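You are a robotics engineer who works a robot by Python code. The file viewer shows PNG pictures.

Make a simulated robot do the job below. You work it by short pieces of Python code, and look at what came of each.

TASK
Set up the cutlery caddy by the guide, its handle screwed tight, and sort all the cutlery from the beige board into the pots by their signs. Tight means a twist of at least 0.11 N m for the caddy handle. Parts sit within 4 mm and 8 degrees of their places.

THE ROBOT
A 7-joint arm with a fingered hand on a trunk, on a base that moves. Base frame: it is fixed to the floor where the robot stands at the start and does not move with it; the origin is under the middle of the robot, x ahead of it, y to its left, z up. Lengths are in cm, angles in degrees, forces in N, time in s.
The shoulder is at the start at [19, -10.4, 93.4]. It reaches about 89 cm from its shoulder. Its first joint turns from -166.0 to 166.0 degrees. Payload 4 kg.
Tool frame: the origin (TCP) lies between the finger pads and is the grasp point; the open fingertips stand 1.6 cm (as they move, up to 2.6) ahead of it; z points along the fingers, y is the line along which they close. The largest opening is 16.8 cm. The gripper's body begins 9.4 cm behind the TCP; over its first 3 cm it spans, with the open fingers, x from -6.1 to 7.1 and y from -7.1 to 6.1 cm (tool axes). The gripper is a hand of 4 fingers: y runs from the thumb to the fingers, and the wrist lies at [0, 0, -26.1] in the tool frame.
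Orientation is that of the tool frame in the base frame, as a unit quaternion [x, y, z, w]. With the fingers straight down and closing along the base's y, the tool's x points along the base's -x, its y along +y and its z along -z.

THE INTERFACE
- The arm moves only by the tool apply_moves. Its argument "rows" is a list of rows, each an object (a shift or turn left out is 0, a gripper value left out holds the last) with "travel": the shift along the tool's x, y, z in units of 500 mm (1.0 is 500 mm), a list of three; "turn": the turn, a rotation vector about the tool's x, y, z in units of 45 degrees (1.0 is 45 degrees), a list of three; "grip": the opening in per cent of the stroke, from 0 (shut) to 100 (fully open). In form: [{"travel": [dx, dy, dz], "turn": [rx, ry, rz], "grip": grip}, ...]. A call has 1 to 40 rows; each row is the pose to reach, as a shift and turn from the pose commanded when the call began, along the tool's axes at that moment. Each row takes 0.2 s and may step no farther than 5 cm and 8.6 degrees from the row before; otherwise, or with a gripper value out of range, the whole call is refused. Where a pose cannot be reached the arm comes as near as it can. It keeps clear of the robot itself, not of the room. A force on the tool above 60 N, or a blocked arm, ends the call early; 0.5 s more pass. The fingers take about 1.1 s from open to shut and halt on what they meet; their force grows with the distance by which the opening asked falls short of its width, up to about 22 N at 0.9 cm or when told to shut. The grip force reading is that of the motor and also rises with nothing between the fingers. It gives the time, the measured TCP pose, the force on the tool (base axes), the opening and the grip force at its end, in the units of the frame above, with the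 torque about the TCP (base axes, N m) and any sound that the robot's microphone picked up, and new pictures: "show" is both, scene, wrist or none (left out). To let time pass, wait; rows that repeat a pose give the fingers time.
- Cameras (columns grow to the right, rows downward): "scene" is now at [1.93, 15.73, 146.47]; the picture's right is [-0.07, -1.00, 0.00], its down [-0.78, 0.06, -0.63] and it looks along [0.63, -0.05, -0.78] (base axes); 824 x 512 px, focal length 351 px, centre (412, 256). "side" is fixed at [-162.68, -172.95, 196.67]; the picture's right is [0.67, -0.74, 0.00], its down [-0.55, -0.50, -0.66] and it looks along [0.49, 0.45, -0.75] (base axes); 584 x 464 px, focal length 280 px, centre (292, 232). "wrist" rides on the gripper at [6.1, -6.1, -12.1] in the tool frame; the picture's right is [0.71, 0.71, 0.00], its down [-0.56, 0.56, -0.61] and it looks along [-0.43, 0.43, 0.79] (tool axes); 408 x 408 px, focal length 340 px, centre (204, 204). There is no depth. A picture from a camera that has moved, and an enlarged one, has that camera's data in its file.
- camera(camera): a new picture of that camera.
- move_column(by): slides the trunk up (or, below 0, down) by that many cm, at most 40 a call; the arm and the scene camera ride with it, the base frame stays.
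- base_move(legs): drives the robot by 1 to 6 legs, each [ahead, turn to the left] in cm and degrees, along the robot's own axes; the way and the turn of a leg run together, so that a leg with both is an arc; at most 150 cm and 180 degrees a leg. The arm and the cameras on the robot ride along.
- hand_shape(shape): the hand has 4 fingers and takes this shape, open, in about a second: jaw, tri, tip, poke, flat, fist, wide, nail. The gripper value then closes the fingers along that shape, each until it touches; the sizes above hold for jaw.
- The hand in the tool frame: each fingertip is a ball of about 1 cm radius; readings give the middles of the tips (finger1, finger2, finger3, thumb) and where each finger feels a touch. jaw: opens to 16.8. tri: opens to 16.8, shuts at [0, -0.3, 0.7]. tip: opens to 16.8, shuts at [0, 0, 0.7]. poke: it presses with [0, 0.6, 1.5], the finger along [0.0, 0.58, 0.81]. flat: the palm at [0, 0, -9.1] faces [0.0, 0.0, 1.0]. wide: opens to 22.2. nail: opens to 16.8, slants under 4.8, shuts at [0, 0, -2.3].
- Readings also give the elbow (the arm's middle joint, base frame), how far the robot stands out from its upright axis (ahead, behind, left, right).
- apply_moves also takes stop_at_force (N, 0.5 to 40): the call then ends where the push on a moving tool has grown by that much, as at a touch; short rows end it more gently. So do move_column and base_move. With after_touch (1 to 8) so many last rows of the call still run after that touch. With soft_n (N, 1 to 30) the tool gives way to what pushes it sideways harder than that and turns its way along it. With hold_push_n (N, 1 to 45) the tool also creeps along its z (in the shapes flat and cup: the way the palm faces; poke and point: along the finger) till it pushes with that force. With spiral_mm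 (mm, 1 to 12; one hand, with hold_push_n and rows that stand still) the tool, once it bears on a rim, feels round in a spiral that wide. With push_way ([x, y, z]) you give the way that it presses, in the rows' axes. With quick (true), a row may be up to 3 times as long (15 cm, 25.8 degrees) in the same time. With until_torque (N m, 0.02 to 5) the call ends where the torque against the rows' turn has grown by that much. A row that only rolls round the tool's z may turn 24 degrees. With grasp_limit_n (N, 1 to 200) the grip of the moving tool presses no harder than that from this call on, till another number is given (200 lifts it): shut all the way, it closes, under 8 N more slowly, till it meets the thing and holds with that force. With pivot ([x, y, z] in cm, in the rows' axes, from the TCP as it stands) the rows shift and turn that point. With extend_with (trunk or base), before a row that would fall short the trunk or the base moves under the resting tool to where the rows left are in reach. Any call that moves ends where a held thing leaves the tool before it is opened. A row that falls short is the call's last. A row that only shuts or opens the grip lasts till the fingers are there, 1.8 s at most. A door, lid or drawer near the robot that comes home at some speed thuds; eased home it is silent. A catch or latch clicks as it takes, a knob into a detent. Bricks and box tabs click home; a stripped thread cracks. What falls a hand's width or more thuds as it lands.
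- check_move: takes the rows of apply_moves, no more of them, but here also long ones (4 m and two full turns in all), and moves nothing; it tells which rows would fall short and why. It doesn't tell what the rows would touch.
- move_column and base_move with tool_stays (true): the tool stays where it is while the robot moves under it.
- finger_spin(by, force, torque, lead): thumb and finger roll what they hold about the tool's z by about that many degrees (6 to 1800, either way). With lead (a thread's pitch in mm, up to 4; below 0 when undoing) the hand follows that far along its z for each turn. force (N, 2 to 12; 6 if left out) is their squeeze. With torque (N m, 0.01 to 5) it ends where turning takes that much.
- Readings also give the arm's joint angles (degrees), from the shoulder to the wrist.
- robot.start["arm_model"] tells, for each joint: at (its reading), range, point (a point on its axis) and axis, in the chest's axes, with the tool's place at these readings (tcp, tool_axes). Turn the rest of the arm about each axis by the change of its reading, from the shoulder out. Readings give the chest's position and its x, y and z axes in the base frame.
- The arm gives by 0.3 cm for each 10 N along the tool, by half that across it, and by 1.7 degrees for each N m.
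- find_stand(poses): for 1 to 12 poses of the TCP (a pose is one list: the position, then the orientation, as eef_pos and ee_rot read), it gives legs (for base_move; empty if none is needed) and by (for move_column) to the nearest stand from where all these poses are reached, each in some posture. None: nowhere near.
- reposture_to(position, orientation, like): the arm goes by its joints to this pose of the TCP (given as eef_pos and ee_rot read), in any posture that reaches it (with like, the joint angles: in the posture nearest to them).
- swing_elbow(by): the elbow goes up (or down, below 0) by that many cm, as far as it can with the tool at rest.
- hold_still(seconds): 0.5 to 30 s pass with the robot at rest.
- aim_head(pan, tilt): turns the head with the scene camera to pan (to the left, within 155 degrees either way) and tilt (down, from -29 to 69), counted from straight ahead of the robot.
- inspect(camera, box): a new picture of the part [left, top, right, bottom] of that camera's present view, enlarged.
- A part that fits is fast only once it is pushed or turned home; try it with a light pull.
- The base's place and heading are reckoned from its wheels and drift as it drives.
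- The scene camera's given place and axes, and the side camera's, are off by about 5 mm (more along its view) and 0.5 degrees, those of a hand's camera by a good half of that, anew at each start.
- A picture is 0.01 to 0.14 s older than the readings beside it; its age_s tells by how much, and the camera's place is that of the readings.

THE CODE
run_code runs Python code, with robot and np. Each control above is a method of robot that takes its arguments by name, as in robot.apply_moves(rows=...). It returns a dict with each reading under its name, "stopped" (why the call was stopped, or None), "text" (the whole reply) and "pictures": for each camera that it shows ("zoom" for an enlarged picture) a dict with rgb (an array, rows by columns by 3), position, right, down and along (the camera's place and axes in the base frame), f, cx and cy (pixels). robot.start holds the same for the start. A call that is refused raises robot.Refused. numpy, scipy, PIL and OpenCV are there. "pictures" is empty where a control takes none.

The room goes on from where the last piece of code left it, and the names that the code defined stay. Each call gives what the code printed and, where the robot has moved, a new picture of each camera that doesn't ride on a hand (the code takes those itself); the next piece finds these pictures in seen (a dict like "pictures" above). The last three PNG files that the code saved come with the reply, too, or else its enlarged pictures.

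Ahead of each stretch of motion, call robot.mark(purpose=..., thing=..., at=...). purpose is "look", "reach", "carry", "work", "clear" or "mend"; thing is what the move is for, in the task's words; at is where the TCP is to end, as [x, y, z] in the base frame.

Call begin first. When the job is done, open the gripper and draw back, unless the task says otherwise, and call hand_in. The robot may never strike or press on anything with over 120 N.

Request:
begin()

```text
The code runs in /workdir/runs/start0.
time_s: 0.0
eef_pos: [38.26, 6.29, 105.22]
ee_rot: [0.0, 1.0, -0.001, -0.001]
force: [0.4, 0.3, 0.5]
ft_torque: [0.0, -0.01, -0.01]
width: 16.79
grip_force: 0.0
shape: jaw
fingertips: [[9.31, -0.02, 0.67], [-0.03, 9.34, 0.73], [-9.29, -0.03, 0.63], [0.05, -9.33, 0.71]]
joint angles: [38.7, -72.9, -13.7, 103.7, -23.9, 90.0, -31.9]
elbow: [16.64, -11.9, 127.8]
trunk travel left (down, up): [-49.7, 9.3]
robot x, y, heading: [-0.01, -0.22, 0.0]
stands out: [48.6, 25.5, 26.7, 26.7]
chest position: [0.07, 0.02, 101.28]
chest axes: [[1.0, 0.0, 0.0], [0.0, 1.0, 0.0], [0.0, 0.0, 1.0]]
head pan, tilt: [-4.2, 51.0]
at 0 s; pictures: scene, side
```

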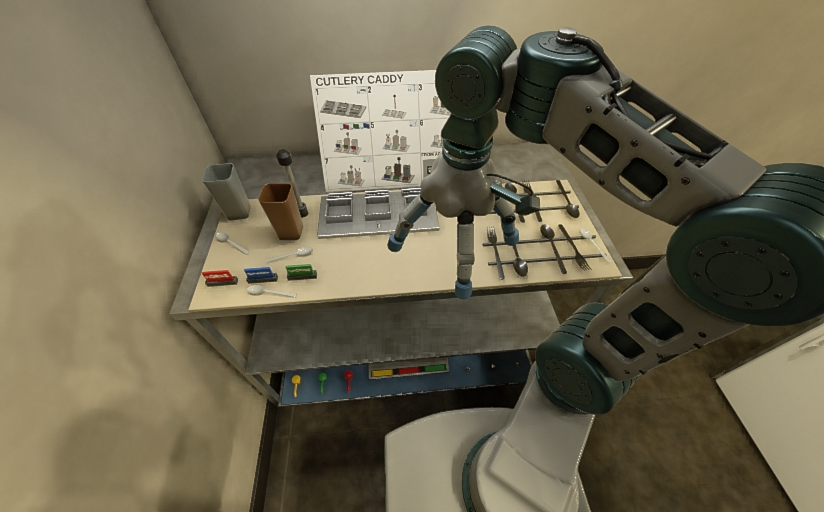

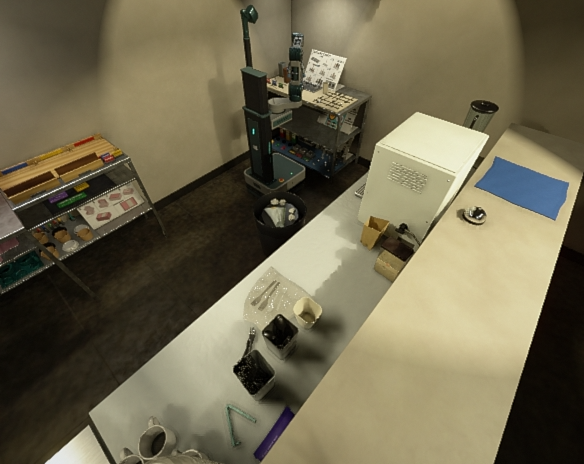

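```python
from PIL import Image
import json
def save(p,name):
    Image.fromarray(np.asarray(p['rgb']).astype(np.uint8)).save(name)
print(robot.start.keys())
print(robot.start['arm_model'])
r=robot.inspect(camera='scene',box=[300,65,460,200]); save(r['pictures']['zoom'],'a.png'); print(r['text'])
print({k:v for k,v in r['pictures']['zoom'].items() if k!='rgb'}, r['pictures']['zoom']['rgb'].shape)
r=robot.inspect(camera='scene',box=[190,140,350,310]); save(r['pictures']['zoom'],'b.png')
r=robot.inspect(camera='side',box=[260,30,380,130]); save(r['pictures']['zoom'],'c.png')
```

```text
dict_keys(['stopped', 'text', 'time_s', 'eef_pos', 'ee_rot', 'force', 'ft_torque', 'width', 'grip_force', 'shape', 'fingertips', 'joint angles', 'elbow', 'trunk travel left (down, up)', 'robot x, y, heading', 'stands out', 'chest position', 'chest axes', 'head pan, tilt', 'pictures', 'arm_model'])
{'at': [38.71, -72.94, -13.72, 103.72, -23.86, 90.0, -31.91], 'range': [[-164.0, 164.0], [-135.0, 135.0], [-84.0, 118.0], [2.0, 147.0], [-84.0, 84.0], [-115.0, 115.0], [-172.0, 172.0]], 'point': [[6.0, 0.0, -15.97], [18.95, -10.38, -7.97], [18.95, -10.38, 0.01], [16.7, -11.92, 26.34], [34.18, -0.02, 29.93], [38.14, 6.34, 29.93], [38.14, 6.34, 22.93]], 'axis': [[0.0, 0.0, -1.0], [0.0, 0.0, -1.0], [-0.5626, 0.8268, 0.0], [-0.5626, 0.8268, 0.0], [0.0, 0.0, -1.0], [-0.8489, 0.5285, 0.0], [0.0, 0.0, -1.0]], 'slides': [False, False, False, False, False, False, False], 'tcp': [38.14, 6.34, 3.85], 'tool_axes': [[-1.0, 0.0, 0.0], [0.0, 1.0, 0.0], [0.0, 0.0, -1.0]]}
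3.79 times; it has an f, cx and cy of its own
{'position': array([  1.93,  15.73, 146.47]), 'right': array([-0.0725, -0.9974,  0.    ]), 'down': array([-0.7751,  0.0563, -0.6294]), 'along': array([ 0.6277, -0.0456, -0.7771]), 'f': 1330.2, 'cx': 533.4, 'cy': 724.4, 'age_s': 0.032} (512, 824, 3)
at 0 s; pictures: a.png, b.png, c.png
```

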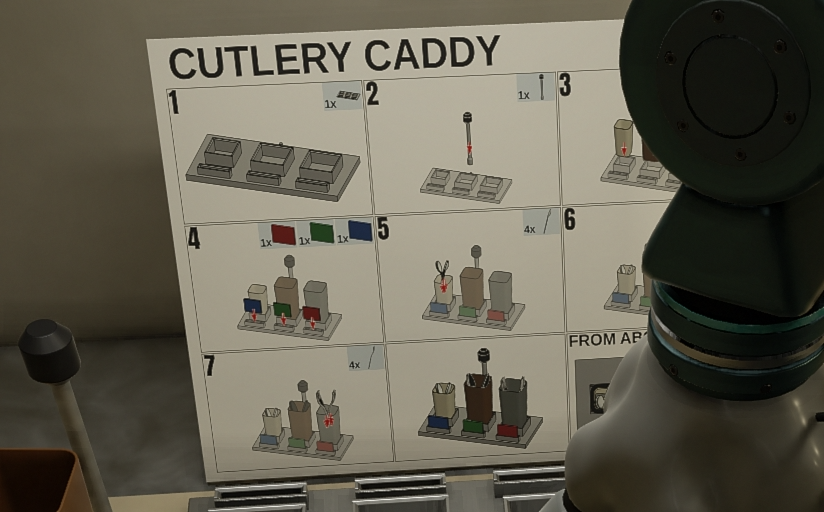

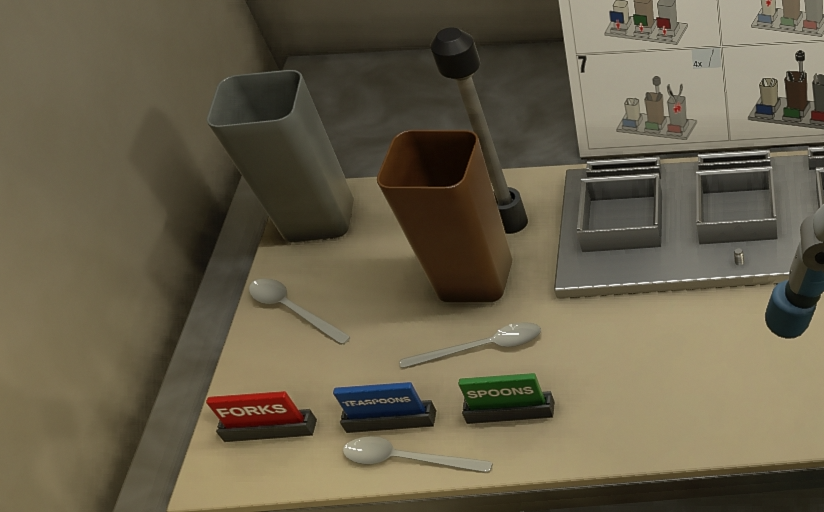

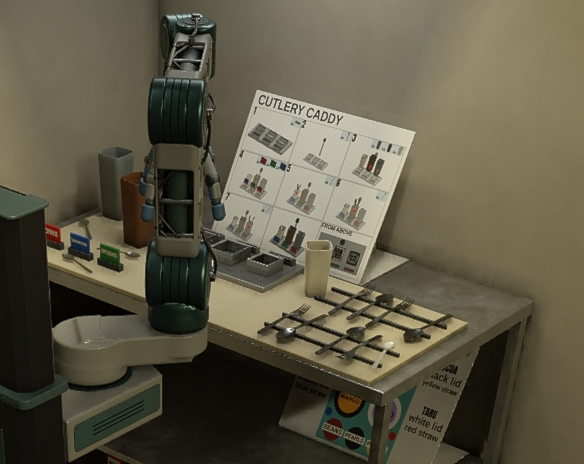

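```python
r=robot.inspect(camera='side',box=[300,42,356,95]); save(r['pictures']['zoom'],'a.png'); print(r['text'])
r=robot.inspect(camera='scene',box=[470,165,640,290]); save(r['pictures']['zoom'],'b.png')
r=robot.inspect(camera='scene',box=[310,170,447,255]); save(r['pictures']['zoom'],'c.png')
```

```text
8.75 times; it has an f, cx and cy of its own
at 0 s; pictures: a.png, b.png, c.png
```

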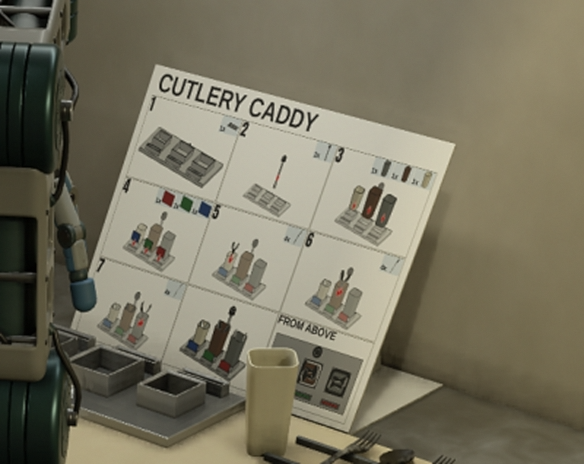

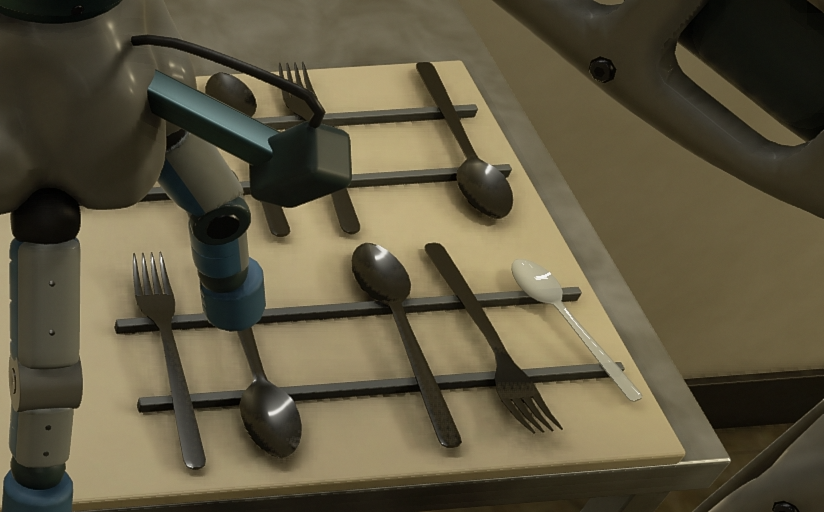

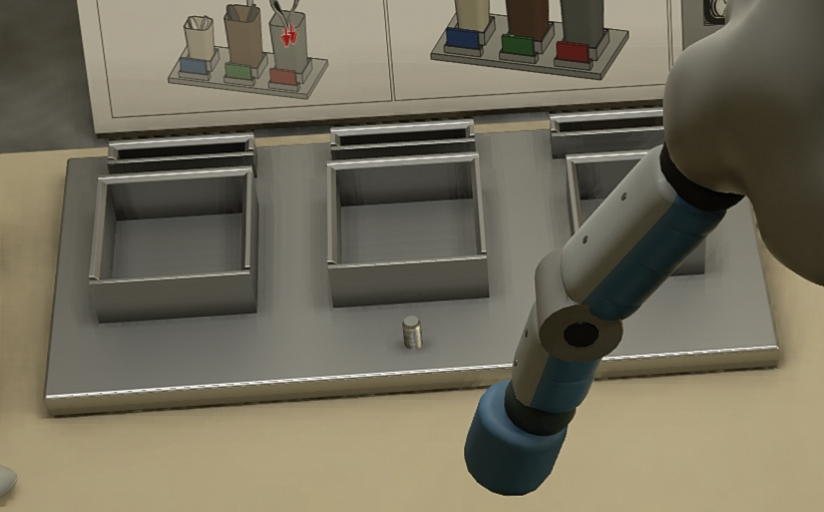

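```python
r=robot.inspect(camera='scene',box=[310,83,440,140]); save(r['pictures']['zoom'],'a.png'); print(r['text'])
r=robot.inspect(camera='scene',box=[310,120,440,195]); save(r['pictures']['zoom'],'b.png')
r=robot.camera(camera='wrist'); save(r['pictures']['wrist'],'c.png'); print({k:v for k,v in r['pictures']['wrist'].items() if k!='rgb'})
```

```text
6.34 times; it has an f, cx and cy of its own
{'position': array([ 32.24,   0.23, 117.29]), 'right': array([-7.061e-01,  7.081e-01, -2.000e-04]), 'down': array([0.5582, 0.557 , 0.6149]), 'along': array([ 0.4355,  0.4341, -0.7886]), 'f': 339.8, 'cx': 204.0, 'cy': 204.0, 'age_s': 0.039}
at 0 s; pictures: a.png, b.png, c.png
```

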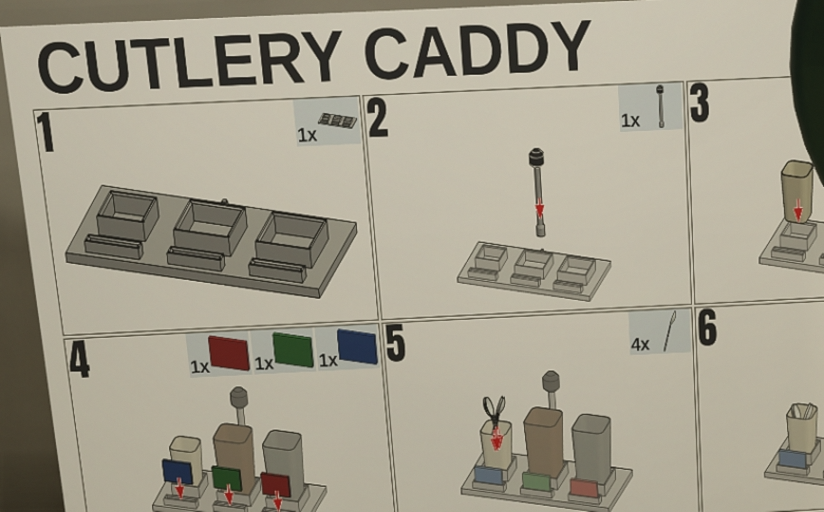

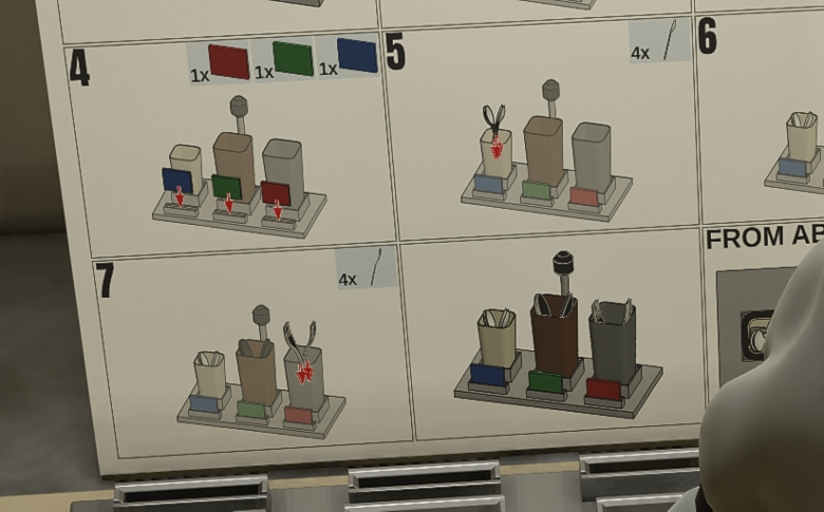

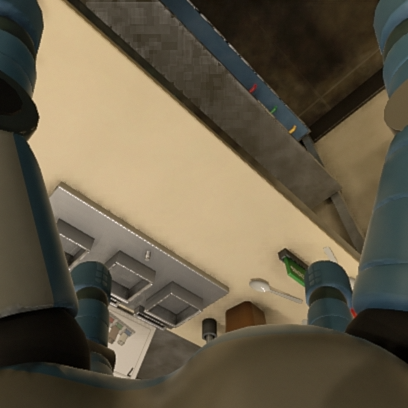

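```python
import cv2
from scipy.spatial.transform import Rotation as Rot
from scipy.optimize import least_squares
np.set_printoptions(precision=2,suppress=True,linewidth=160)
PICS={}
def zoom(cam,box,name=None,fn=None):
    r=robot.inspect(camera=cam,box=[float(b) for b in box]); p=r['pictures']['zoom']; p['cam']=cam
    p['eef']=(np.array(r.get('eef_pos',[0,0,0])),np.array(r.get('ee_rot',[0,0,0,1])))
    if name: PICS[name]=p
    if fn: save(p,fn)
    return p
def ray(p,u,v):
    d=np.array(p['along'])+np.array(p['right'])*(u-p['cx'])/p['f']+np.array(p['down'])*(v-p['cy'])/p['f']
    return np.array(p['position'],float),d/np.linalg.norm(d)
def onz(p,u,v,z):
    o,d=ray(p,u,v); return o+d*(z-o[2])/d[2]
def proj(p,X):
    X=np.asarray(X,float)-np.array(p['position']); z=X@np.array(p['along'])
    return np.stack([p['cx']+p['f']*(X@np.array(p['right']))/z,p['cy']+p['f']*(X@np.array(p['down']))/z],-1)
def tri(*obs):
    A=np.zeros((3,3));b=np.zeros(3);rs=[]
    for p,u,v in obs:
        o,d=ray(p,u,v);M=np.eye(3)-np.outer(d,d);A+=M;b+=M@o;rs.append((o,M))
    X=np.linalg.solve(A,b)
    return X,[round(float(np.linalg.norm(M@(X-o))),2) for o,M in rs]
r=robot.inspect(camera='wrist',box=[40,170,240,370]); print(r.keys())
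zoom('wrist',[40,170,240,370],'w0a','a.png')
zoom('wrist',[180,220,380,400],'w0b','b.png')
zoom('side',[262,55,372,125],'sd0','c.png')
zoom('scene',[310,170,447,255],'s0base')
zoom('scene',[190,140,350,310],'s0left')
zoom('scene',[470,165,640,290],'s0right')
```

```text
dict_keys(['stopped', 'text', '2.04 times; it has an f, cx and cy of its own', 'pictures'])
at 0 s; pictures: a.png, b.png, c.png
```

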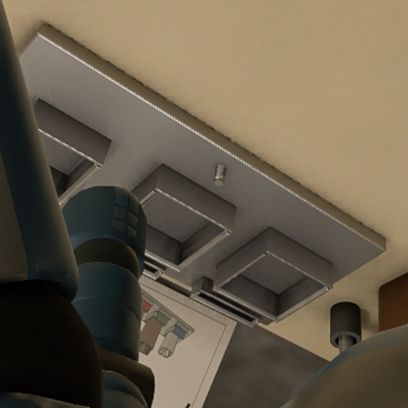

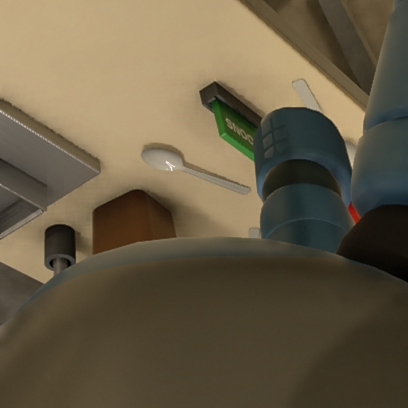

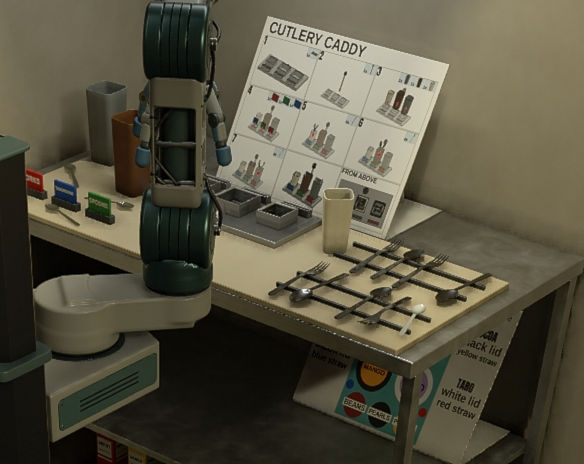

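```python
S=PICS['s0base'];W=PICS['w0a'];L=PICS['s0left'];Wb=PICS['w0b'];SD=PICS['sd0']
print('stud top',tri((S,412,320),(W,219,182)))
print('plate near-left top',tri((S,46,398),(W,385,249)))
print('plate near-right top',tri((S,778,349),(W,38,33)))
print('mid socket near-left top',tri((S,329,266),(W,229,231)))
print('left socket near-left top',tri((S,90,281),(W,329,288)))
print('teaspoon handle end',tri((L,402,364),(Wb,249,190)))
print('teaspoon bowl tip',tri((L,541,331),(Wb,142,152)))
print('plate near-right top side',tri((S,778,349),(SD,274,242)))
```

```text
stud top (array([62.86, 19.55, 84.57]), [0.02, 0.02])
plate near-left top (array([61.02, 34.5 , 83.06]), [0.02, 0.02])
plate near-right top (array([62.03,  4.51, 82.69]), [0.05, 0.05])
mid socket near-left top (array([65.69, 22.91, 85.18]), [0.03, 0.03])
left socket near-left top (array([65.36, 32.66, 85.34]), [0.03, 0.03])
teaspoon handle end (array([54.63, 45.76, 82.36]), [0.07, 0.07])
teaspoon bowl tip (array([57.28, 35.41, 82.6 ]), [0.14, 0.14])
plate near-right top side (array([62.6 ,  4.33, 82.32]), [0.24, 0.24])
at 0 s; pictures: none, as the robot has not moved
```

```python
def z6(cam,cu,cv,name,fn=None,k=6.0):
    Wd,H={'scene':(824,512),'side':(584,464),'wrist':(408,408)}[cam]
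    w,h=Wd/k,H/k
    l=min(max(cu-w/2,0),Wd-w);t=min(max(cv-h/2,0),H-h)
    return zoom(cam,[l,t,l+w,t+h],name,fn)
z6('scene',258,185,'sA','a.png')
z6('scene',262,268,'sB','b.png')
z6('side',318,88,'sdB','c.png',k=9)
```

```text
at 0 s; pictures: a.png, b.png, c.png
```

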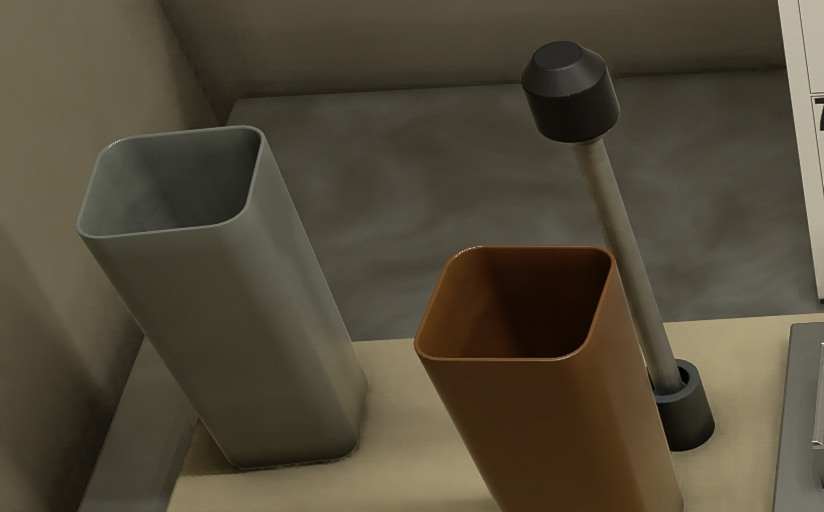

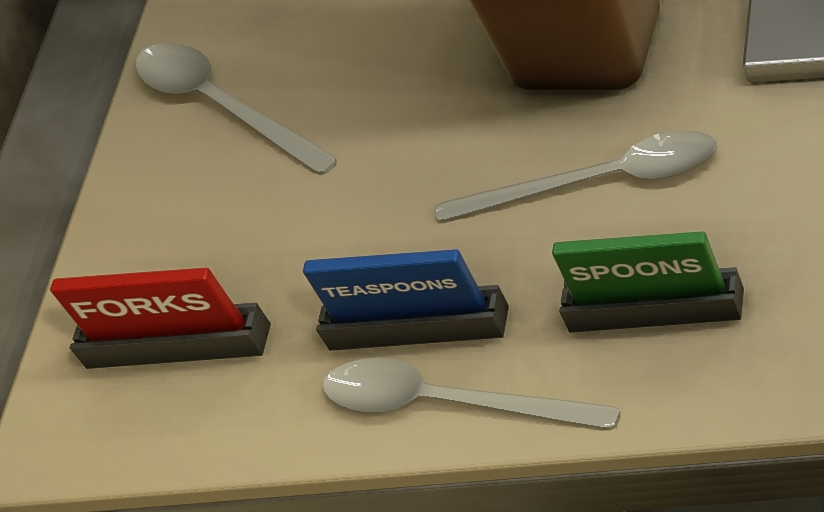

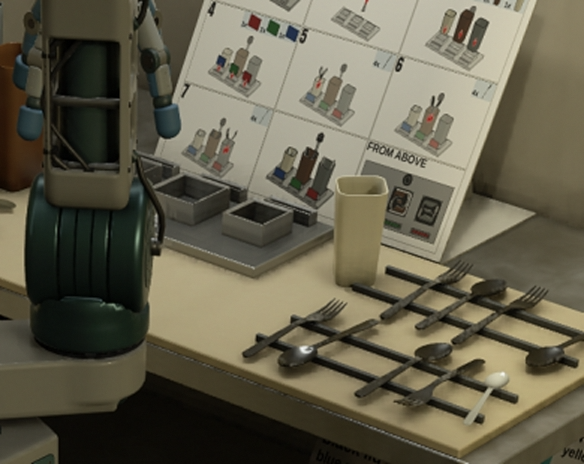

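```python
ZT=81.8
sc=robot.start['pictures']['scene']; 
A=PICS['sA'];B=PICS['sB'];SB=PICS['sdB']
print('guide top-left',tri((sc,310.5,75.3),(SD,268,16)))
print('guide bottom-left (scene/wrist?)',onz(S,94,135,81.5),onz(S,94,135,81.0))
print('guide top right side ray', onz(SD,449,64,110),onz(SD,449,64,112))
print('guide bottom right', onz(SD,391,241,81.0))
print('plate far-left top',onz(S,68,158,82.9))
for nm,uv in dict(slotL1=(108,143),slotL2=(254,135),slotL3=(107,161),slotL4=(253,152),slotM1=(331,128),slotM2=(473,120),slotM3=(331,147),slotM4=(475,139),slotR1=(549,115),slotR3=(551,134)).items():
    print(nm,onz(S,*uv,84.3))
print('slot L corner tri',tri((S,108,143),(W,254,327)),tri((S,254,135),(W,191,298)))
for nm,uv in dict(a=(97,178),b=(252,168),c=(251,272),d=(90,281),e=(328,163),f=(478,154),g=(487,256),h=(329,266),i=(566,156)).items():
    print(nm,onz(S,*uv,85.3))
def height_above(p,uvb,uvt,zb):
    Xb=onz(p,*uvb,zb);o,d=ray(p,*uvt)
    t=((Xb[:2]-o[:2])@d[:2])/(d[:2]@d[:2]);X=o+t*d
    return Xb,X
print('handle',height_above(A,(686,425),(558,55),ZT))
print('grey pot',height_above(A,(238,468),(84,234),ZT),height_above(A,(345,459),(228,222),ZT))
print('sign red',height_above(B,(87,368),(71,349),ZT), onz(B,263,355,ZT))
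print('cream pot',height_above(SB,(372,284),(376,194),ZT),onz(SB,338,281,ZT))
for nm,uv in dict(t1tip=(138,55),t1end=(329,167),t2tip=(717,143),t2end=(436,213),t3tip=(323,380),t3end=(617,417)).items(): print(nm,onz(B,*uv,ZT+0.3))
print('table corners',onz(sc,170,316,81),onz(sc,634,277,81),onz(A,237,98,81))
print('board corners',onz(sc,190,309,ZT),onz(sc,622,275,ZT),onz(sc,569,179,ZT))
```

```text
guide top-left (array([ 95.68,  34.81, 106.3 ]), [0.31, 0.31])
guide bottom-left (scene/wrist?) [78.97 34.33 81.5 ] [79.57 34.48 81.  ]
guide top right side ray [ 86.71 -13.39 110.  ] [ 80.95 -17.07 112.  ]
guide bottom right [80.85 -9.41 81.  ]
plate far-left top [75.82 34.97 82.9 ]
slotL1 [75.07 32.87 84.3 ]
slotL2 [75.14 26.44 84.3 ]
slotL3 [73.87 32.82 84.3 ]
slotL4 [74.   26.44 84.3 ]
slotM1 [75.36 23.03 84.3 ]
slotM2 [75.44 16.69 84.3 ]
slotM3 [74.09 23.01 84.3 ]
slotM4 [74.16 16.65 84.3 ]
slotR1 [75.54 13.28 84.3 ]
slotR3 [74.25 13.26 84.3 ]
slot L corner tri (array([74.47, 32.74, 84.73]), [0.06, 0.06]) (array([74.66, 26.35, 84.77]), [0.05, 0.05])
a [71.65 32.89 85.3 ]
b [71.81 26.28 85.3 ]
c [65.41 26.09 85.3 ]
d [65.36 32.67 85.3 ]
e [71.89 23.01 85.3 ]
f [72.01 16.53 85.3 ]
g [65.65 16.36 85.3 ]
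h [65.53 22.89 85.3 ]
i [71.6  12.73 85.3 ]
handle (array([70.71, 39.33, 81.8 ]), array([ 70.65,  39.5 , 100.72]))
grey pot (array([69.43, 58.28, 81.8 ]), array([69.09, 58.8 , 94.8 ])) (array([69.65, 53.8 , 81.8 ]), array([69.73, 53.66, 94.57]))
sign red (array([48.72, 57.7 , 81.8 ]), array([48.71, 57.71, 83.05])) [48.84 51.35 81.8 ]
cream pot (array([69.41, -7.17, 81.8 ]), array([69.16, -6.82, 91.02])) [67.53 -3.95 81.8 ]
t1tip [64.32 59.97 82.1 ]
t1end [57.62 50.74 82.1 ]
t2tip [57.76 35.53 82.1 ]
t2end [54.95 46.07 82.1 ]
t3tip [47.34 48.73 82.1 ]
t3end [44.94 37.77 82.1 ]
table corners [42.27 64.   81.  ] [ 44.95 -38.4   81.  ] [97.65 65.7  81.  ]
board corners [43.19 59.79 81.8 ] [ 45.16 -35.28  81.8 ] [ 79.41 -35.33  81.8 ]
at 0 s; pictures: none, as the robot has not moved
```

```python
R0=PICS['s0right']
cut=dict(forkA=((150,254),(194,468)),spoonB=((281,458),(245,330)),spoonC=((368,244),(453,446)),forkD=((547,432),(433,244)),tea4=((519,262),(634,399)),spoonE=((220,74),(283,235)),forkF=((291,63),(352,232)),spoonG=((498,219),(424,63)))
for k,(a,b) in cut.items():
    Xa,Xb=onz(R0,*a,ZT+1.2),onz(R0,*b,ZT+1.0);print(k,Xa,Xb,np.linalg.norm(Xa-Xb).round(1))
sd=robot.start['pictures']['side']
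print('bin',onz(sd,279,212,35),onz(sd,283,255,0))
print('robot base corners',onz(sd,244,180,10),onz(sd,270,195,10),onz(sd,306,170,10))
print('wall/floor left',onz(sc,250,511,0),onz(sc,266,410,0),onz(sd,165,204,0),onz(sd,240,160,0))
print('lower shelf',onz(sc,281,405,15),onz(sc,527,383,15),onz(sc,281,405,20))
def quat_from(zdir,ydir):
    z=np.array(zdir,float);z/=np.linalg.norm(z);y=np.array(ydir,float);y-=z*(y@z);y/=np.linalg.norm(y);x=np.cross(y,z)
    return Rot.from_matrix(np.stack([x,y,z],1))
down=quat_from([0,0,-1],[0,1,0]).as_quat().tolist()
tl=quat_from([-np.sin(.25),0,-np.cos(.25)],[1,1,0]).as_quat().tolist()
poses=[[72,56,93]+down,[72,56,103]+down,[61,55,82.5]+down,[49,54,86]+down,[74,29.5,86.5]+tl,[74,10,86.5]+tl,[72,-28,83]+down,[52,-30,83]+down]
r=robot.find_stand(poses=poses);print(r['text'])
r=robot.find_stand(poses=poses[:6]);print(r['text'])
```

```text
forkA [61.05 -8.34 83.  ] [45.3  -7.38 82.8 ] 15.8
spoonB [ 45.47 -12.16  83.  ] [ 54.79 -12.64  82.8 ] 9.3
spoonC [ 60.92 -21.85  83.  ] [ 45.72 -21.87  82.8 ] 15.2
forkD [ 46.14 -27.24  83.  ] [ 60.81 -25.96  82.8 ] 14.7
tea4 [ 58.77 -30.51  83.  ] [ 48.17 -33.14  82.8 ] 10.9
spoonE [ 77.46 -16.74  83.  ] [ 62.24 -16.97  82.8 ] 15.2
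forkF [ 78.26 -21.91  83.  ] [ 62.19 -21.3   82.8 ] 16.1
spoonG [ 62.45 -30.59  83.  ] [ 77.83 -31.19  82.8 ] 15.4
bin [-47.55 -53.22  35.  ] [-58.88 -67.42   0.  ]
robot base corners [-19.93  27.    10.  ] [-18.27 -10.85  10.  ] [ 38.33 -10.35  10.  ]
wall/floor left [13.51 69.83  0.  ] [46.08 70.56  0.  ] [-93.54  67.79   0.  ] [10.27 70.96  0.  ]
lower shelf [42.9 59.9 15. ] [ 44.21 -30.35  15.  ] [41.34 58.22 20.  ]
legs: None
by: None
legs: [[0.0, 68.2], [40.39, 0.0], [0.0, -68.2]]
by: 0.0
at 0 s; pictures: scene, side
```

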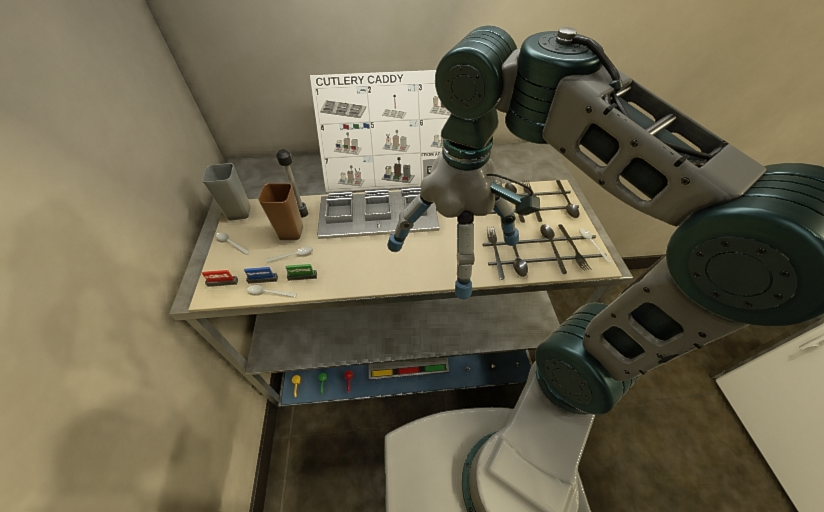

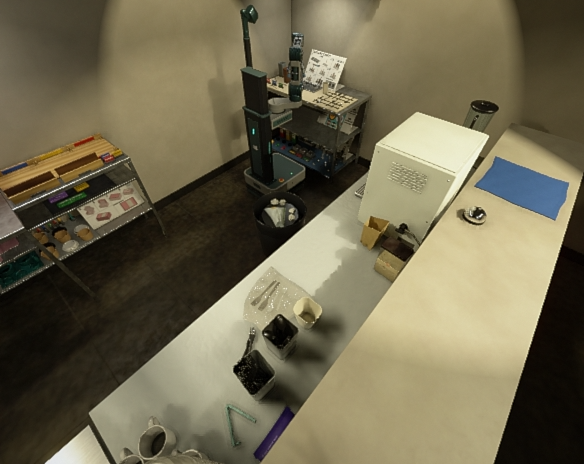

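```python
AM=robot.start['arm_model']
q0=np.array(AM['at']);QR=np.array(AM['range']);PT=np.array(AM['point'],float);AX=np.array(AM['axis'],float);AX/=np.linalg.norm(AX,axis=1)[:,None]
TCP0=np.array(AM['tcp'],float);RT0=np.array(AM['tool_axes'],float).T
def rotm(a,t):
    K=np.array([[0,-a[2],a[1]],[a[2],0,-a[0]],[-a[1],a[0],0]]);return np.eye(3)+np.sin(t)*K+(1-np.cos(t))*K@K
def fk(q,chest=(np.zeros(3),np.eye(3)),pts=False):
    R=chest[1].copy();t=np.array(chest[0],float).copy();P=[]
    for i in range(7):
        P.append(R@PT[i]+t)
        Ri=rotm(AX[i],np.radians(q[i]-q0[i]));ti=PT[i]-Ri@PT[i]
        t=R@ti+t;R=R@Ri
    if pts: return R@TCP0+t,R@RT0,np.array(P)
    return R@TCP0+t,R@RT0
def chest_at(x,y,h,z): return (np.array([x,y,z],float),rotm([0,0,1],np.radians(h)))
def ik(p,Rm,chest,qi,w=0.002,marg=2):
    Rm=Rm.as_matrix() if hasattr(Rm,'as_matrix') else Rm
    lo,hi=QR[:,0]+marg,QR[:,1]-marg
    def f(q):
        pp,RR=fk(q,chest);return np.r_[pp-p,Rot.from_matrix(RR@Rm.T).as_rotvec()*30,(q-qi)*w]
    s=least_squares(f,np.clip(qi,lo+.01,hi-.01),bounds=(lo,hi),max_nfev=80)
    return s.x,np.linalg.norm(s.fun[:6])
zoom('side',[225,140,330,215],'sdbase','a.png')
p=PICS['sdbase'];print(p['f'],p['cx'],p['cy'])
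# widest reach of the hand pointing down, from the first joint's axis
for dz in [-25,-20,-15,-10,-5,0,5]:
    best=0
    for rr in np.arange(58,76,0.5):
        q,e=ik(np.array([6+rr,0,dz]),quat_from([0,0,-1],[0,1,0]),(np.zeros(3),np.eye(3)),np.array([0,0,50,60,0,70,0.]))
        if e<0.05: best=rr;qb=q
    print(dz,best,qb.round(0))
```

```text
1556.0 372.6 535.1
-25 71.5 [  3.  -4.  74.  29.  -0.  77. -89.]
-20 71.5 [  2.  -2.  72.  22.  -0.  86. -89.]
-15 70.5 [  1.  -0.  66.  24. -12.  90. -79.]
-10 69.5 [  1.  -2.  63.  20.  -0.  97. -89.]
-5 67.5 [  3.  -4.  54.  25.  -0. 100. -89.]
0 65.0 [  4.  -5.  47.  27.  -0. 105. -89.]
5 62.0 [  4.  -5.  42.  27.  -0. 112. -89.]
at 0 s; pictures: a.png
```

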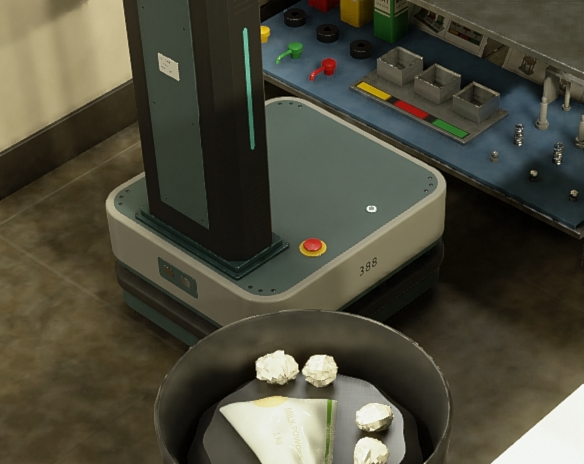

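```python
p=PICS['sdbase']
for z in [20,24,28,32]:
    print(z,[onz(p,*uv,z)[:2] for uv in [(150,243),(360,252),(370,130),(130,182)]])
print([onz(p,*uv,z) for uv in [(583,229),(300,100)] for z in (12,16,20)])
print(tri((sc,349,375),(p,330,67)),tri((sc,323,377),(p,296,50)))
zoom('scene',[260,340,560,430],'sshelf','a.png')
```

```text
20 [array([-21.56,  10.97]), array([  2.34, -19.07]), array([31.94,  5.58]), array([-11.56,  27.66])]
24 [array([-24.75,   6.81]), array([ -1.39, -22.55]), array([27.54,  1.54]), array([-14.98,  23.12])]
28 [array([-27.95,   2.64]), array([ -5.13, -26.04]), array([23.13, -2.5 ]), array([-18.41,  18.57])]
32 [array([-31.14,  -1.52]), array([ -8.86, -29.52]), array([18.72, -6.55]), array([-21.83,  14.03])]
[array([ 43.95, -38.98,  12.  ]), array([ 39.48, -41.88,  16.  ]), array([ 35.  , -44.79,  20.  ]), array([38.91, 32.03, 12.  ]), array([34.55, 27.59, 16.  ]), array([30.18, 23.15, 20.  ])]
(array([53.25, 36.65, 11.46]), [0.19, 0.19]) (array([53.08, 46.68, 11.59]), [0.27, 0.27])
at 0 s; pictures: a.png
```

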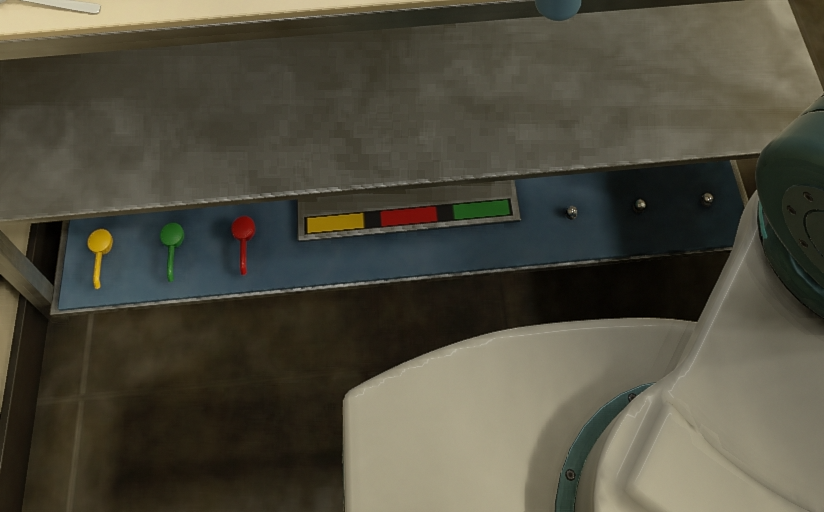

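```python
def hdir(az,pitch): # fingers' direction: azimuth, pitch below the horizontal
    a,b=np.radians(az),np.radians(pitch);return np.array([np.cos(a)*np.cos(b),np.sin(a)*np.cos(b),-np.sin(b)])
def anyy(z): 
    y=np.cross([0.01,0.02,1],z);return y if np.linalg.norm(y)>.1 else np.array([0,1,0])
tests=dict(grey=([72,56,93],[0,0,-1]),greyup=([71,50,100],[0,0,-1]),knob=([70.7,39.4,103],[0,0,-1]),stud=([62.9,19.5,103],[0,0,-1]),t1=([60,54,80],[0,0,-1]),t3=([46,42,80],[0,0,-1]),
 slotL=([74.5,29.5,86.5],hdir(180,77)),slotLup=([78,29.5,101],hdir(180,77)),slotR=([74.5,10,86.5],hdir(180,77)),G=([69,-31,83],[0,0,-1]),Gup=([68,-29,90],[0,0,-1]),F=([72,-21.7,83],[0,0,-1]),
 insGrey=([68.7,29.5,100],hdir(0,20)),insBrown=([68.7,19.7,100],hdir(85,20)),insBrown2=([68.7,19.7,108],hdir(85,20)),insCream=([68.7,10,96],hdir(45,25)))
for (x,y,zc) in [(14,15,101.3),(14,15,108),(14,18,108)]:
    ch=chest_at(x,y,0,zc);print(x,y,zc)
    for k,(p,z) in tests.items():
        best=None
        for qi in [q0,np.array([60,-90,20,100,0,40,0.]),np.array([20,-30,50,60,0,70,0.])]:
            q,e=ik(np.array(p,float),quat_from(z,anyy(np.array(z,float))),ch,qi)
            if best is None or e<best[1]-0.02: best=(q,e)
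        print('  ',k,best[0].round(0),round(best[1],2))
```

```text
14 15 101.3
   grey [-18. -25.  50.  40.  -8.  90. -39.] 0.01
   greyup [ -9. -33.  39.  45.  -0.  96. -47.] 0.0
   knob [  7. -45.  27.  58.  -0.  95. -52.] 0.0
   stud [ 38. -65.   2.  92.  -0.  86. -64.] 0.01
   t1 [  5. -65.  43.  79.   0.  58. -30.] 0.0
   t3 [ 23. -95.  21. 115.   0.  43. -18.] 0.0
   slotL [  4. -20.  38.  75. -19.  79. 130.] 0.01
   slotLup [-13.  -1.  45.  35.   8. 113. 102.] 0.42
   slotR [ 31. -35.  37.  77.  -4.  79. 103.] 0.0
   G [  63.  -25.   54.   52.   -0.   74. -127.] 0.0
   Gup [  63.  -27.   45.   55.   -0.   80. -126.] 0.0
   F [  62.  -35.   47.   66.   -0.   67. -117.] 0.0
   insGrey [-83.  91.  -7. 145.  -8. -28. -98.] 0.01
   insBrown [  69.  -53.   37.   91.  -82.   21. -132.] 1.87
   insBrown2 [  75.  -62.   31.   82.  -82.   20. -117.] 4.02
   insCream [  89.  -69.   21.  120.  -55.   -2. -135.] 0.0
14 15 108
   grey [-12. -35.  53.  48.  -0.  79. -44.] 0.0
   greyup [ -3. -42.  40.  56.  -0.  84. -45.] 0.0
   knob [ 13. -52.  28.  69.  -0.  82. -51.] 0.0
   stud [ 41. -68.   4. 102.  -0.  73. -63.] 0.0
   t1 [  6. -66.  51.  79.   0.  50. -30.] 0.0
   t3 [ 26. -98.  33. 114.   0.  33. -18.] 0.0
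   slotL [  20.  -36.   70.   33.  -80.   86. -169.] 0.0
   slotLup [  5. -27.  48.  43.  23. 103.  95.] 0.01
   slotR [ 36. -41.  45.  77.  -4.  71. 104.] 0.0
   G [  64.  -27.   60.   55.   -0.   65. -127.] 0.0
   Gup [  66.  -31.   49.   61.   -0.   70. -125.] 0.0
   F [  63.  -36.   53.   68.   -0.   59. -116.] 0.0
   insGrey [  32. -114.   24.  139.   69.   -1.  -20.] 0.0
   insBrown [  59.  -40.   45.   97.  -82.   23. -145.] 0.13
   insBrown2 [  70.  -55.   36.   89.  -82.   21. -129.] 2.22
   insCream [  96.  -77.   35.  115.  -55.   -8. -143.] 0.0
14 18 108
   grey [ -5. -40.  49.  55.  -0.  76. -44.] 0.0
   greyup [  3. -46.  37.  61.  -0.  82. -46.] 0.0
   knob [ 17. -54.  26.  73.  -0.  81. -53.] 0.0
   stud [ 44. -67.   4. 103.  -0.  73. -67.] 0.0
   t1 [ 11. -69.  49.  84.   0.  48. -31.] 0.0
   t3 [  30. -100.   31.  118.    0.   31.  -20.] 0.0
   slotL [  25.  -38.   70.   33.  -82.   87. -170.] 0.0
   slotLup [  9. -29.  46.  46.  23. 101.  92.] 0.01
   slotR [ 39. -41.  45.  76.  -2.  71.  99.] 0.0
   G [  61.  -20.   66.   45.   -0.   70. -130.] 0.0
   Gup [  64.  -25.   54.   52.   -0.   74. -128.] 0.0
   F [  62.  -32.   57.   62.   -0.   62. -120.] 0.0
   insGrey [  36. -116.   22.  143.   68.   -4.  -19.] 0.0
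   insBrown [  58.  -35.   43.   99.  -82.   26. -148.] 1.22
   insBrown2 [  72.  -54.   36.   91.  -82.   22. -131.] 3.49
   insCream [  97.  -73.   37.  113.  -58.   -4. -144.] 0.0
at 0 s; pictures: none, as the robot has not moved
```

```python
LAST={}
def upd(r,show=True):
    global LAST
    if 'eef_pos' in r: LAST=r
    if show: print(r['text'])
    return r
robot.mark(purpose='reach',thing='caddy handle',at=[52,22,112])
r=upd(robot.base_move(legs=[[3,75],[11.8,0],[3,-73.5],[6.3,0]]))
if not r['stopped']:
    r=upd(robot.move_column(by=7))
```

```text
time_s: 8.2
eef_pos: [51.4, 22.84, 105.17]
ee_rot: [-0.021, 1.0, 0.0, 0.0]
force: [-0.1, 0.4, -0.5]
ft_torque: [-0.02, -0.01, 0.0]
width: 16.79
grip_force: 0.0
shape: jaw
fingertips: [[9.31, -0.02, 0.67], [-0.03, 9.34, 0.73], [-9.29, -0.03, 0.63], [0.05, -9.33, 0.71]]
joint angles: [38.5, -72.8, -13.8, 103.8, -23.8, 90.0, -32.0]
elbow: [30.84, 3.74, 127.7]
trunk travel left (down, up): [-49.8, 9.2]
robot x, y, heading: [13.28, 15.14, 2.4]
stands out: [48.6, 26.1, 26.7, 26.7]
chest position: [13.58, 14.84, 101.3]
chest axes: [[0.9991, 0.0424, 0.0007], [-0.0424, 0.9991, 0.0], [-0.0007, 0.0, 1.0]]
head pan, tilt: [-4.2, 51.0]
time_s: 9.7
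eef_pos: [51.55, 22.77, 112.19]
ee_rot: [-0.022, 1.0, 0.0, 0.0]
force: [-0.1, 0.2, -0.6]
ft_torque: [0.03, 0.02, 0.0]
width: 16.79
grip_force: 0.0
shape: jaw
fingertips: [[9.31, -0.02, 0.67], [-0.03, 9.34, 0.73], [-9.29, -0.03, 0.63], [0.05, -9.33, 0.71]]
joint angles: [38.4, -73.0, -14.1, 104.2, -21.7, 90.0, -33.7]
elbow: [30.88, 3.78, 134.65]
trunk travel left (down, up): [-56.8, 2.2]
robot x, y, heading: [13.27, 15.14, 2.5]
stands out: [48.6, 26.1, 26.7, 26.7]
chest position: [13.7, 14.87, 108.38]
chest axes: [[0.9991, 0.0434, 0.0], [-0.0434, 0.9991, 0.0], [0.0, 0.0, 1.0]]
head pan, tilt: [-4.2, 51.0]
at 10 s; pictures: scene, side
```

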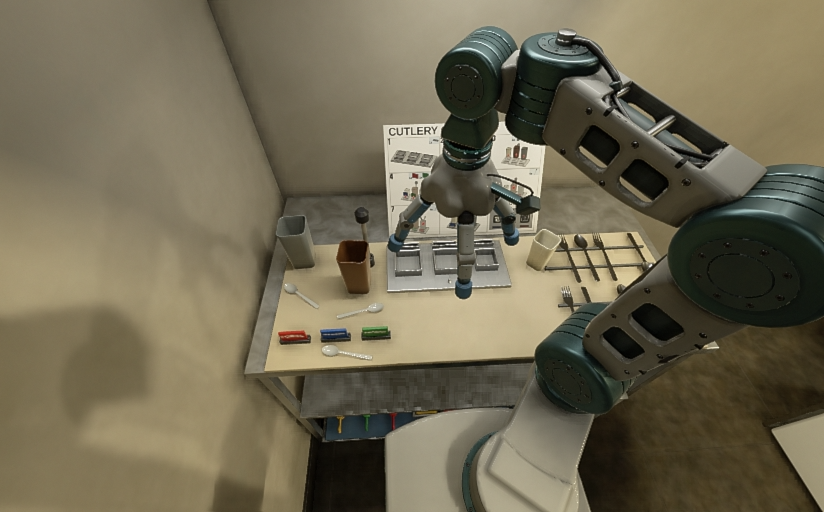

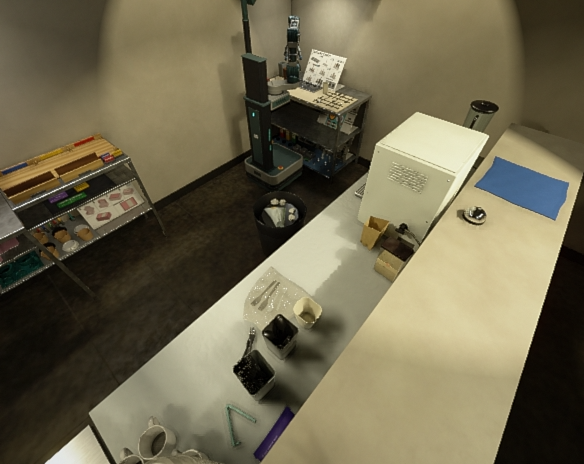

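```python
def cur():
    return np.array(LAST['eef_pos'],float),Rot.from_quat(LAST['ee_rot'])
_zoom=zoom
def zoom(cam,box,name=None,fn=None):
    p=_zoom(cam,box,name,fn);p['eef']=cur();p['last']={k:v for k,v in LAST.items() if k!='pictures'};return p
def shot(cam,name=None,fn=None,up=1):
    p=robot.camera(camera=cam)['pictures'][cam];p['cam']=cam;p['eef']=cur();p['last']={k:v for k,v in LAST.items() if k!='pictures'}
    if name: PICS[name]=p
    if fn:
        im=Image.fromarray(p['rgb']); im.resize((im.width*up,im.height*up),Image.LANCZOS).save(fn)
    return p
z6('scene',515,178,'g1','a.png',k=4.5)
z6('scene',448,262,'s1base','b.png')
shot('wrist','w1','c.png',2)
shot('scene','s1')
```

```text
at 10 s; pictures: a.png, b.png, c.png
```

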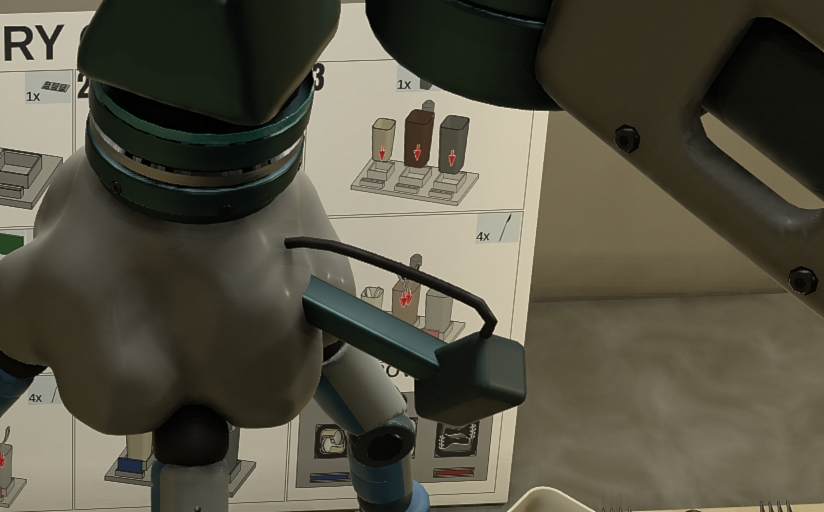

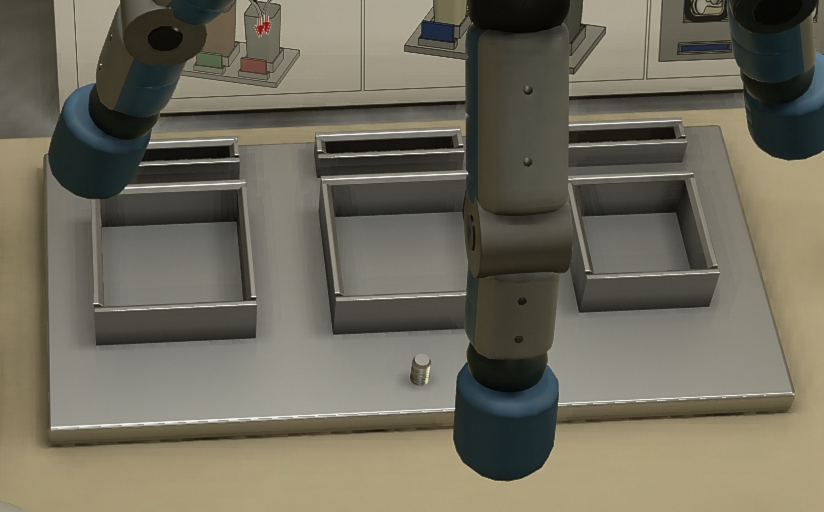

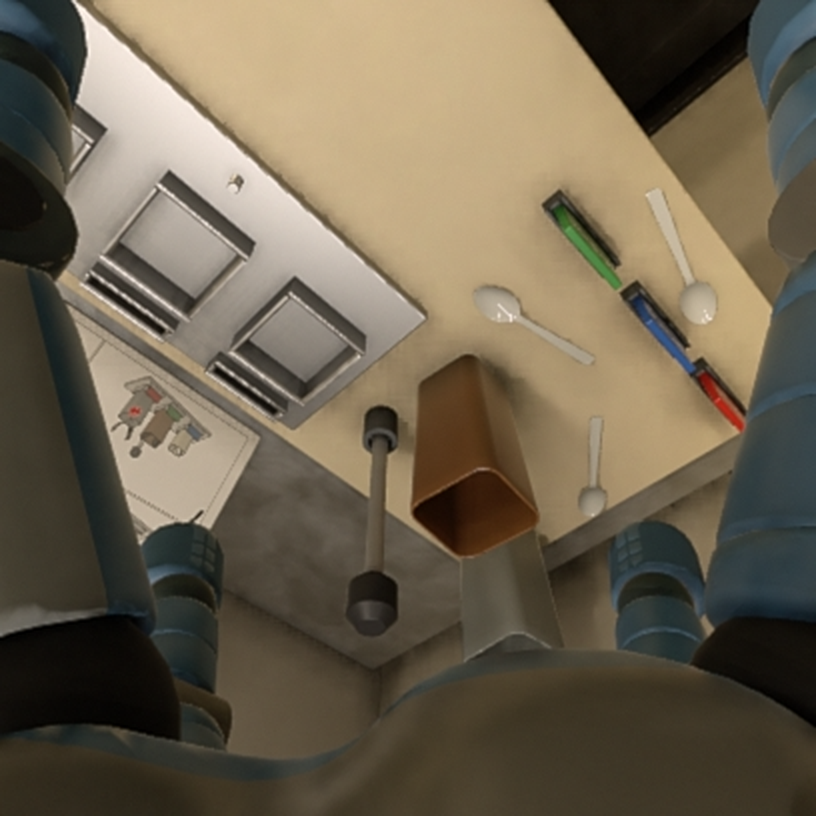

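```python
from PIL import ImageDraw
def view(name,fn,up=2,pts=None,lines=None,grid=0):
    p=PICS[name] if isinstance(name,str) else name
    im=Image.fromarray(p['rgb']);im=im.resize((int(im.width*up),int(im.height*up)),Image.BICUBIC);d=ImageDraw.Draw(im)
    if pts is not None:
        for X in pts:
            u,v=proj(C(p),X)*up;d.line([u-4,v,u+4,v],fill=(255,0,0));d.line([u,v-4,u,v+4],fill=(255,0,0))
    if lines is not None:
        for Ln in lines:
            uv=proj(C(p),np.array(Ln))*up;d.line([tuple(a) for a in uv],fill=(0,255,255),width=1)
    im.save(fn)
CAL={'wrist':np.zeros(6),'scene':np.zeros(6),'side':np.zeros(6)}
def C(p,cal=None):
    c=(cal or CAL)[p['cam']];M=np.stack([p['right'],p['down'],p['along']],1).astype(float)
    U,_,Vt=np.linalg.svd(M);M=U@Vt
    M2=M@Rot.from_rotvec(np.radians(c[3:6])).as_matrix()
    return dict(position=np.array(p['position'])+M@c[:3],right=M2[:,0],down=M2[:,1],along=M2[:,2],f=p['f'],cx=p['cx'],cy=p['cy'])
zoom('wrist',[30,70,140,180],'w1a');view('w1a','a.png')
zoom('wrist',[98,110,218,230],'w1b');view('w1b','b.png')
zoom('wrist',[160,185,300,325],'w1c');view('w1c','c.png')
```

```text
at 10 s; pictures: a.png, b.png, c.png
```

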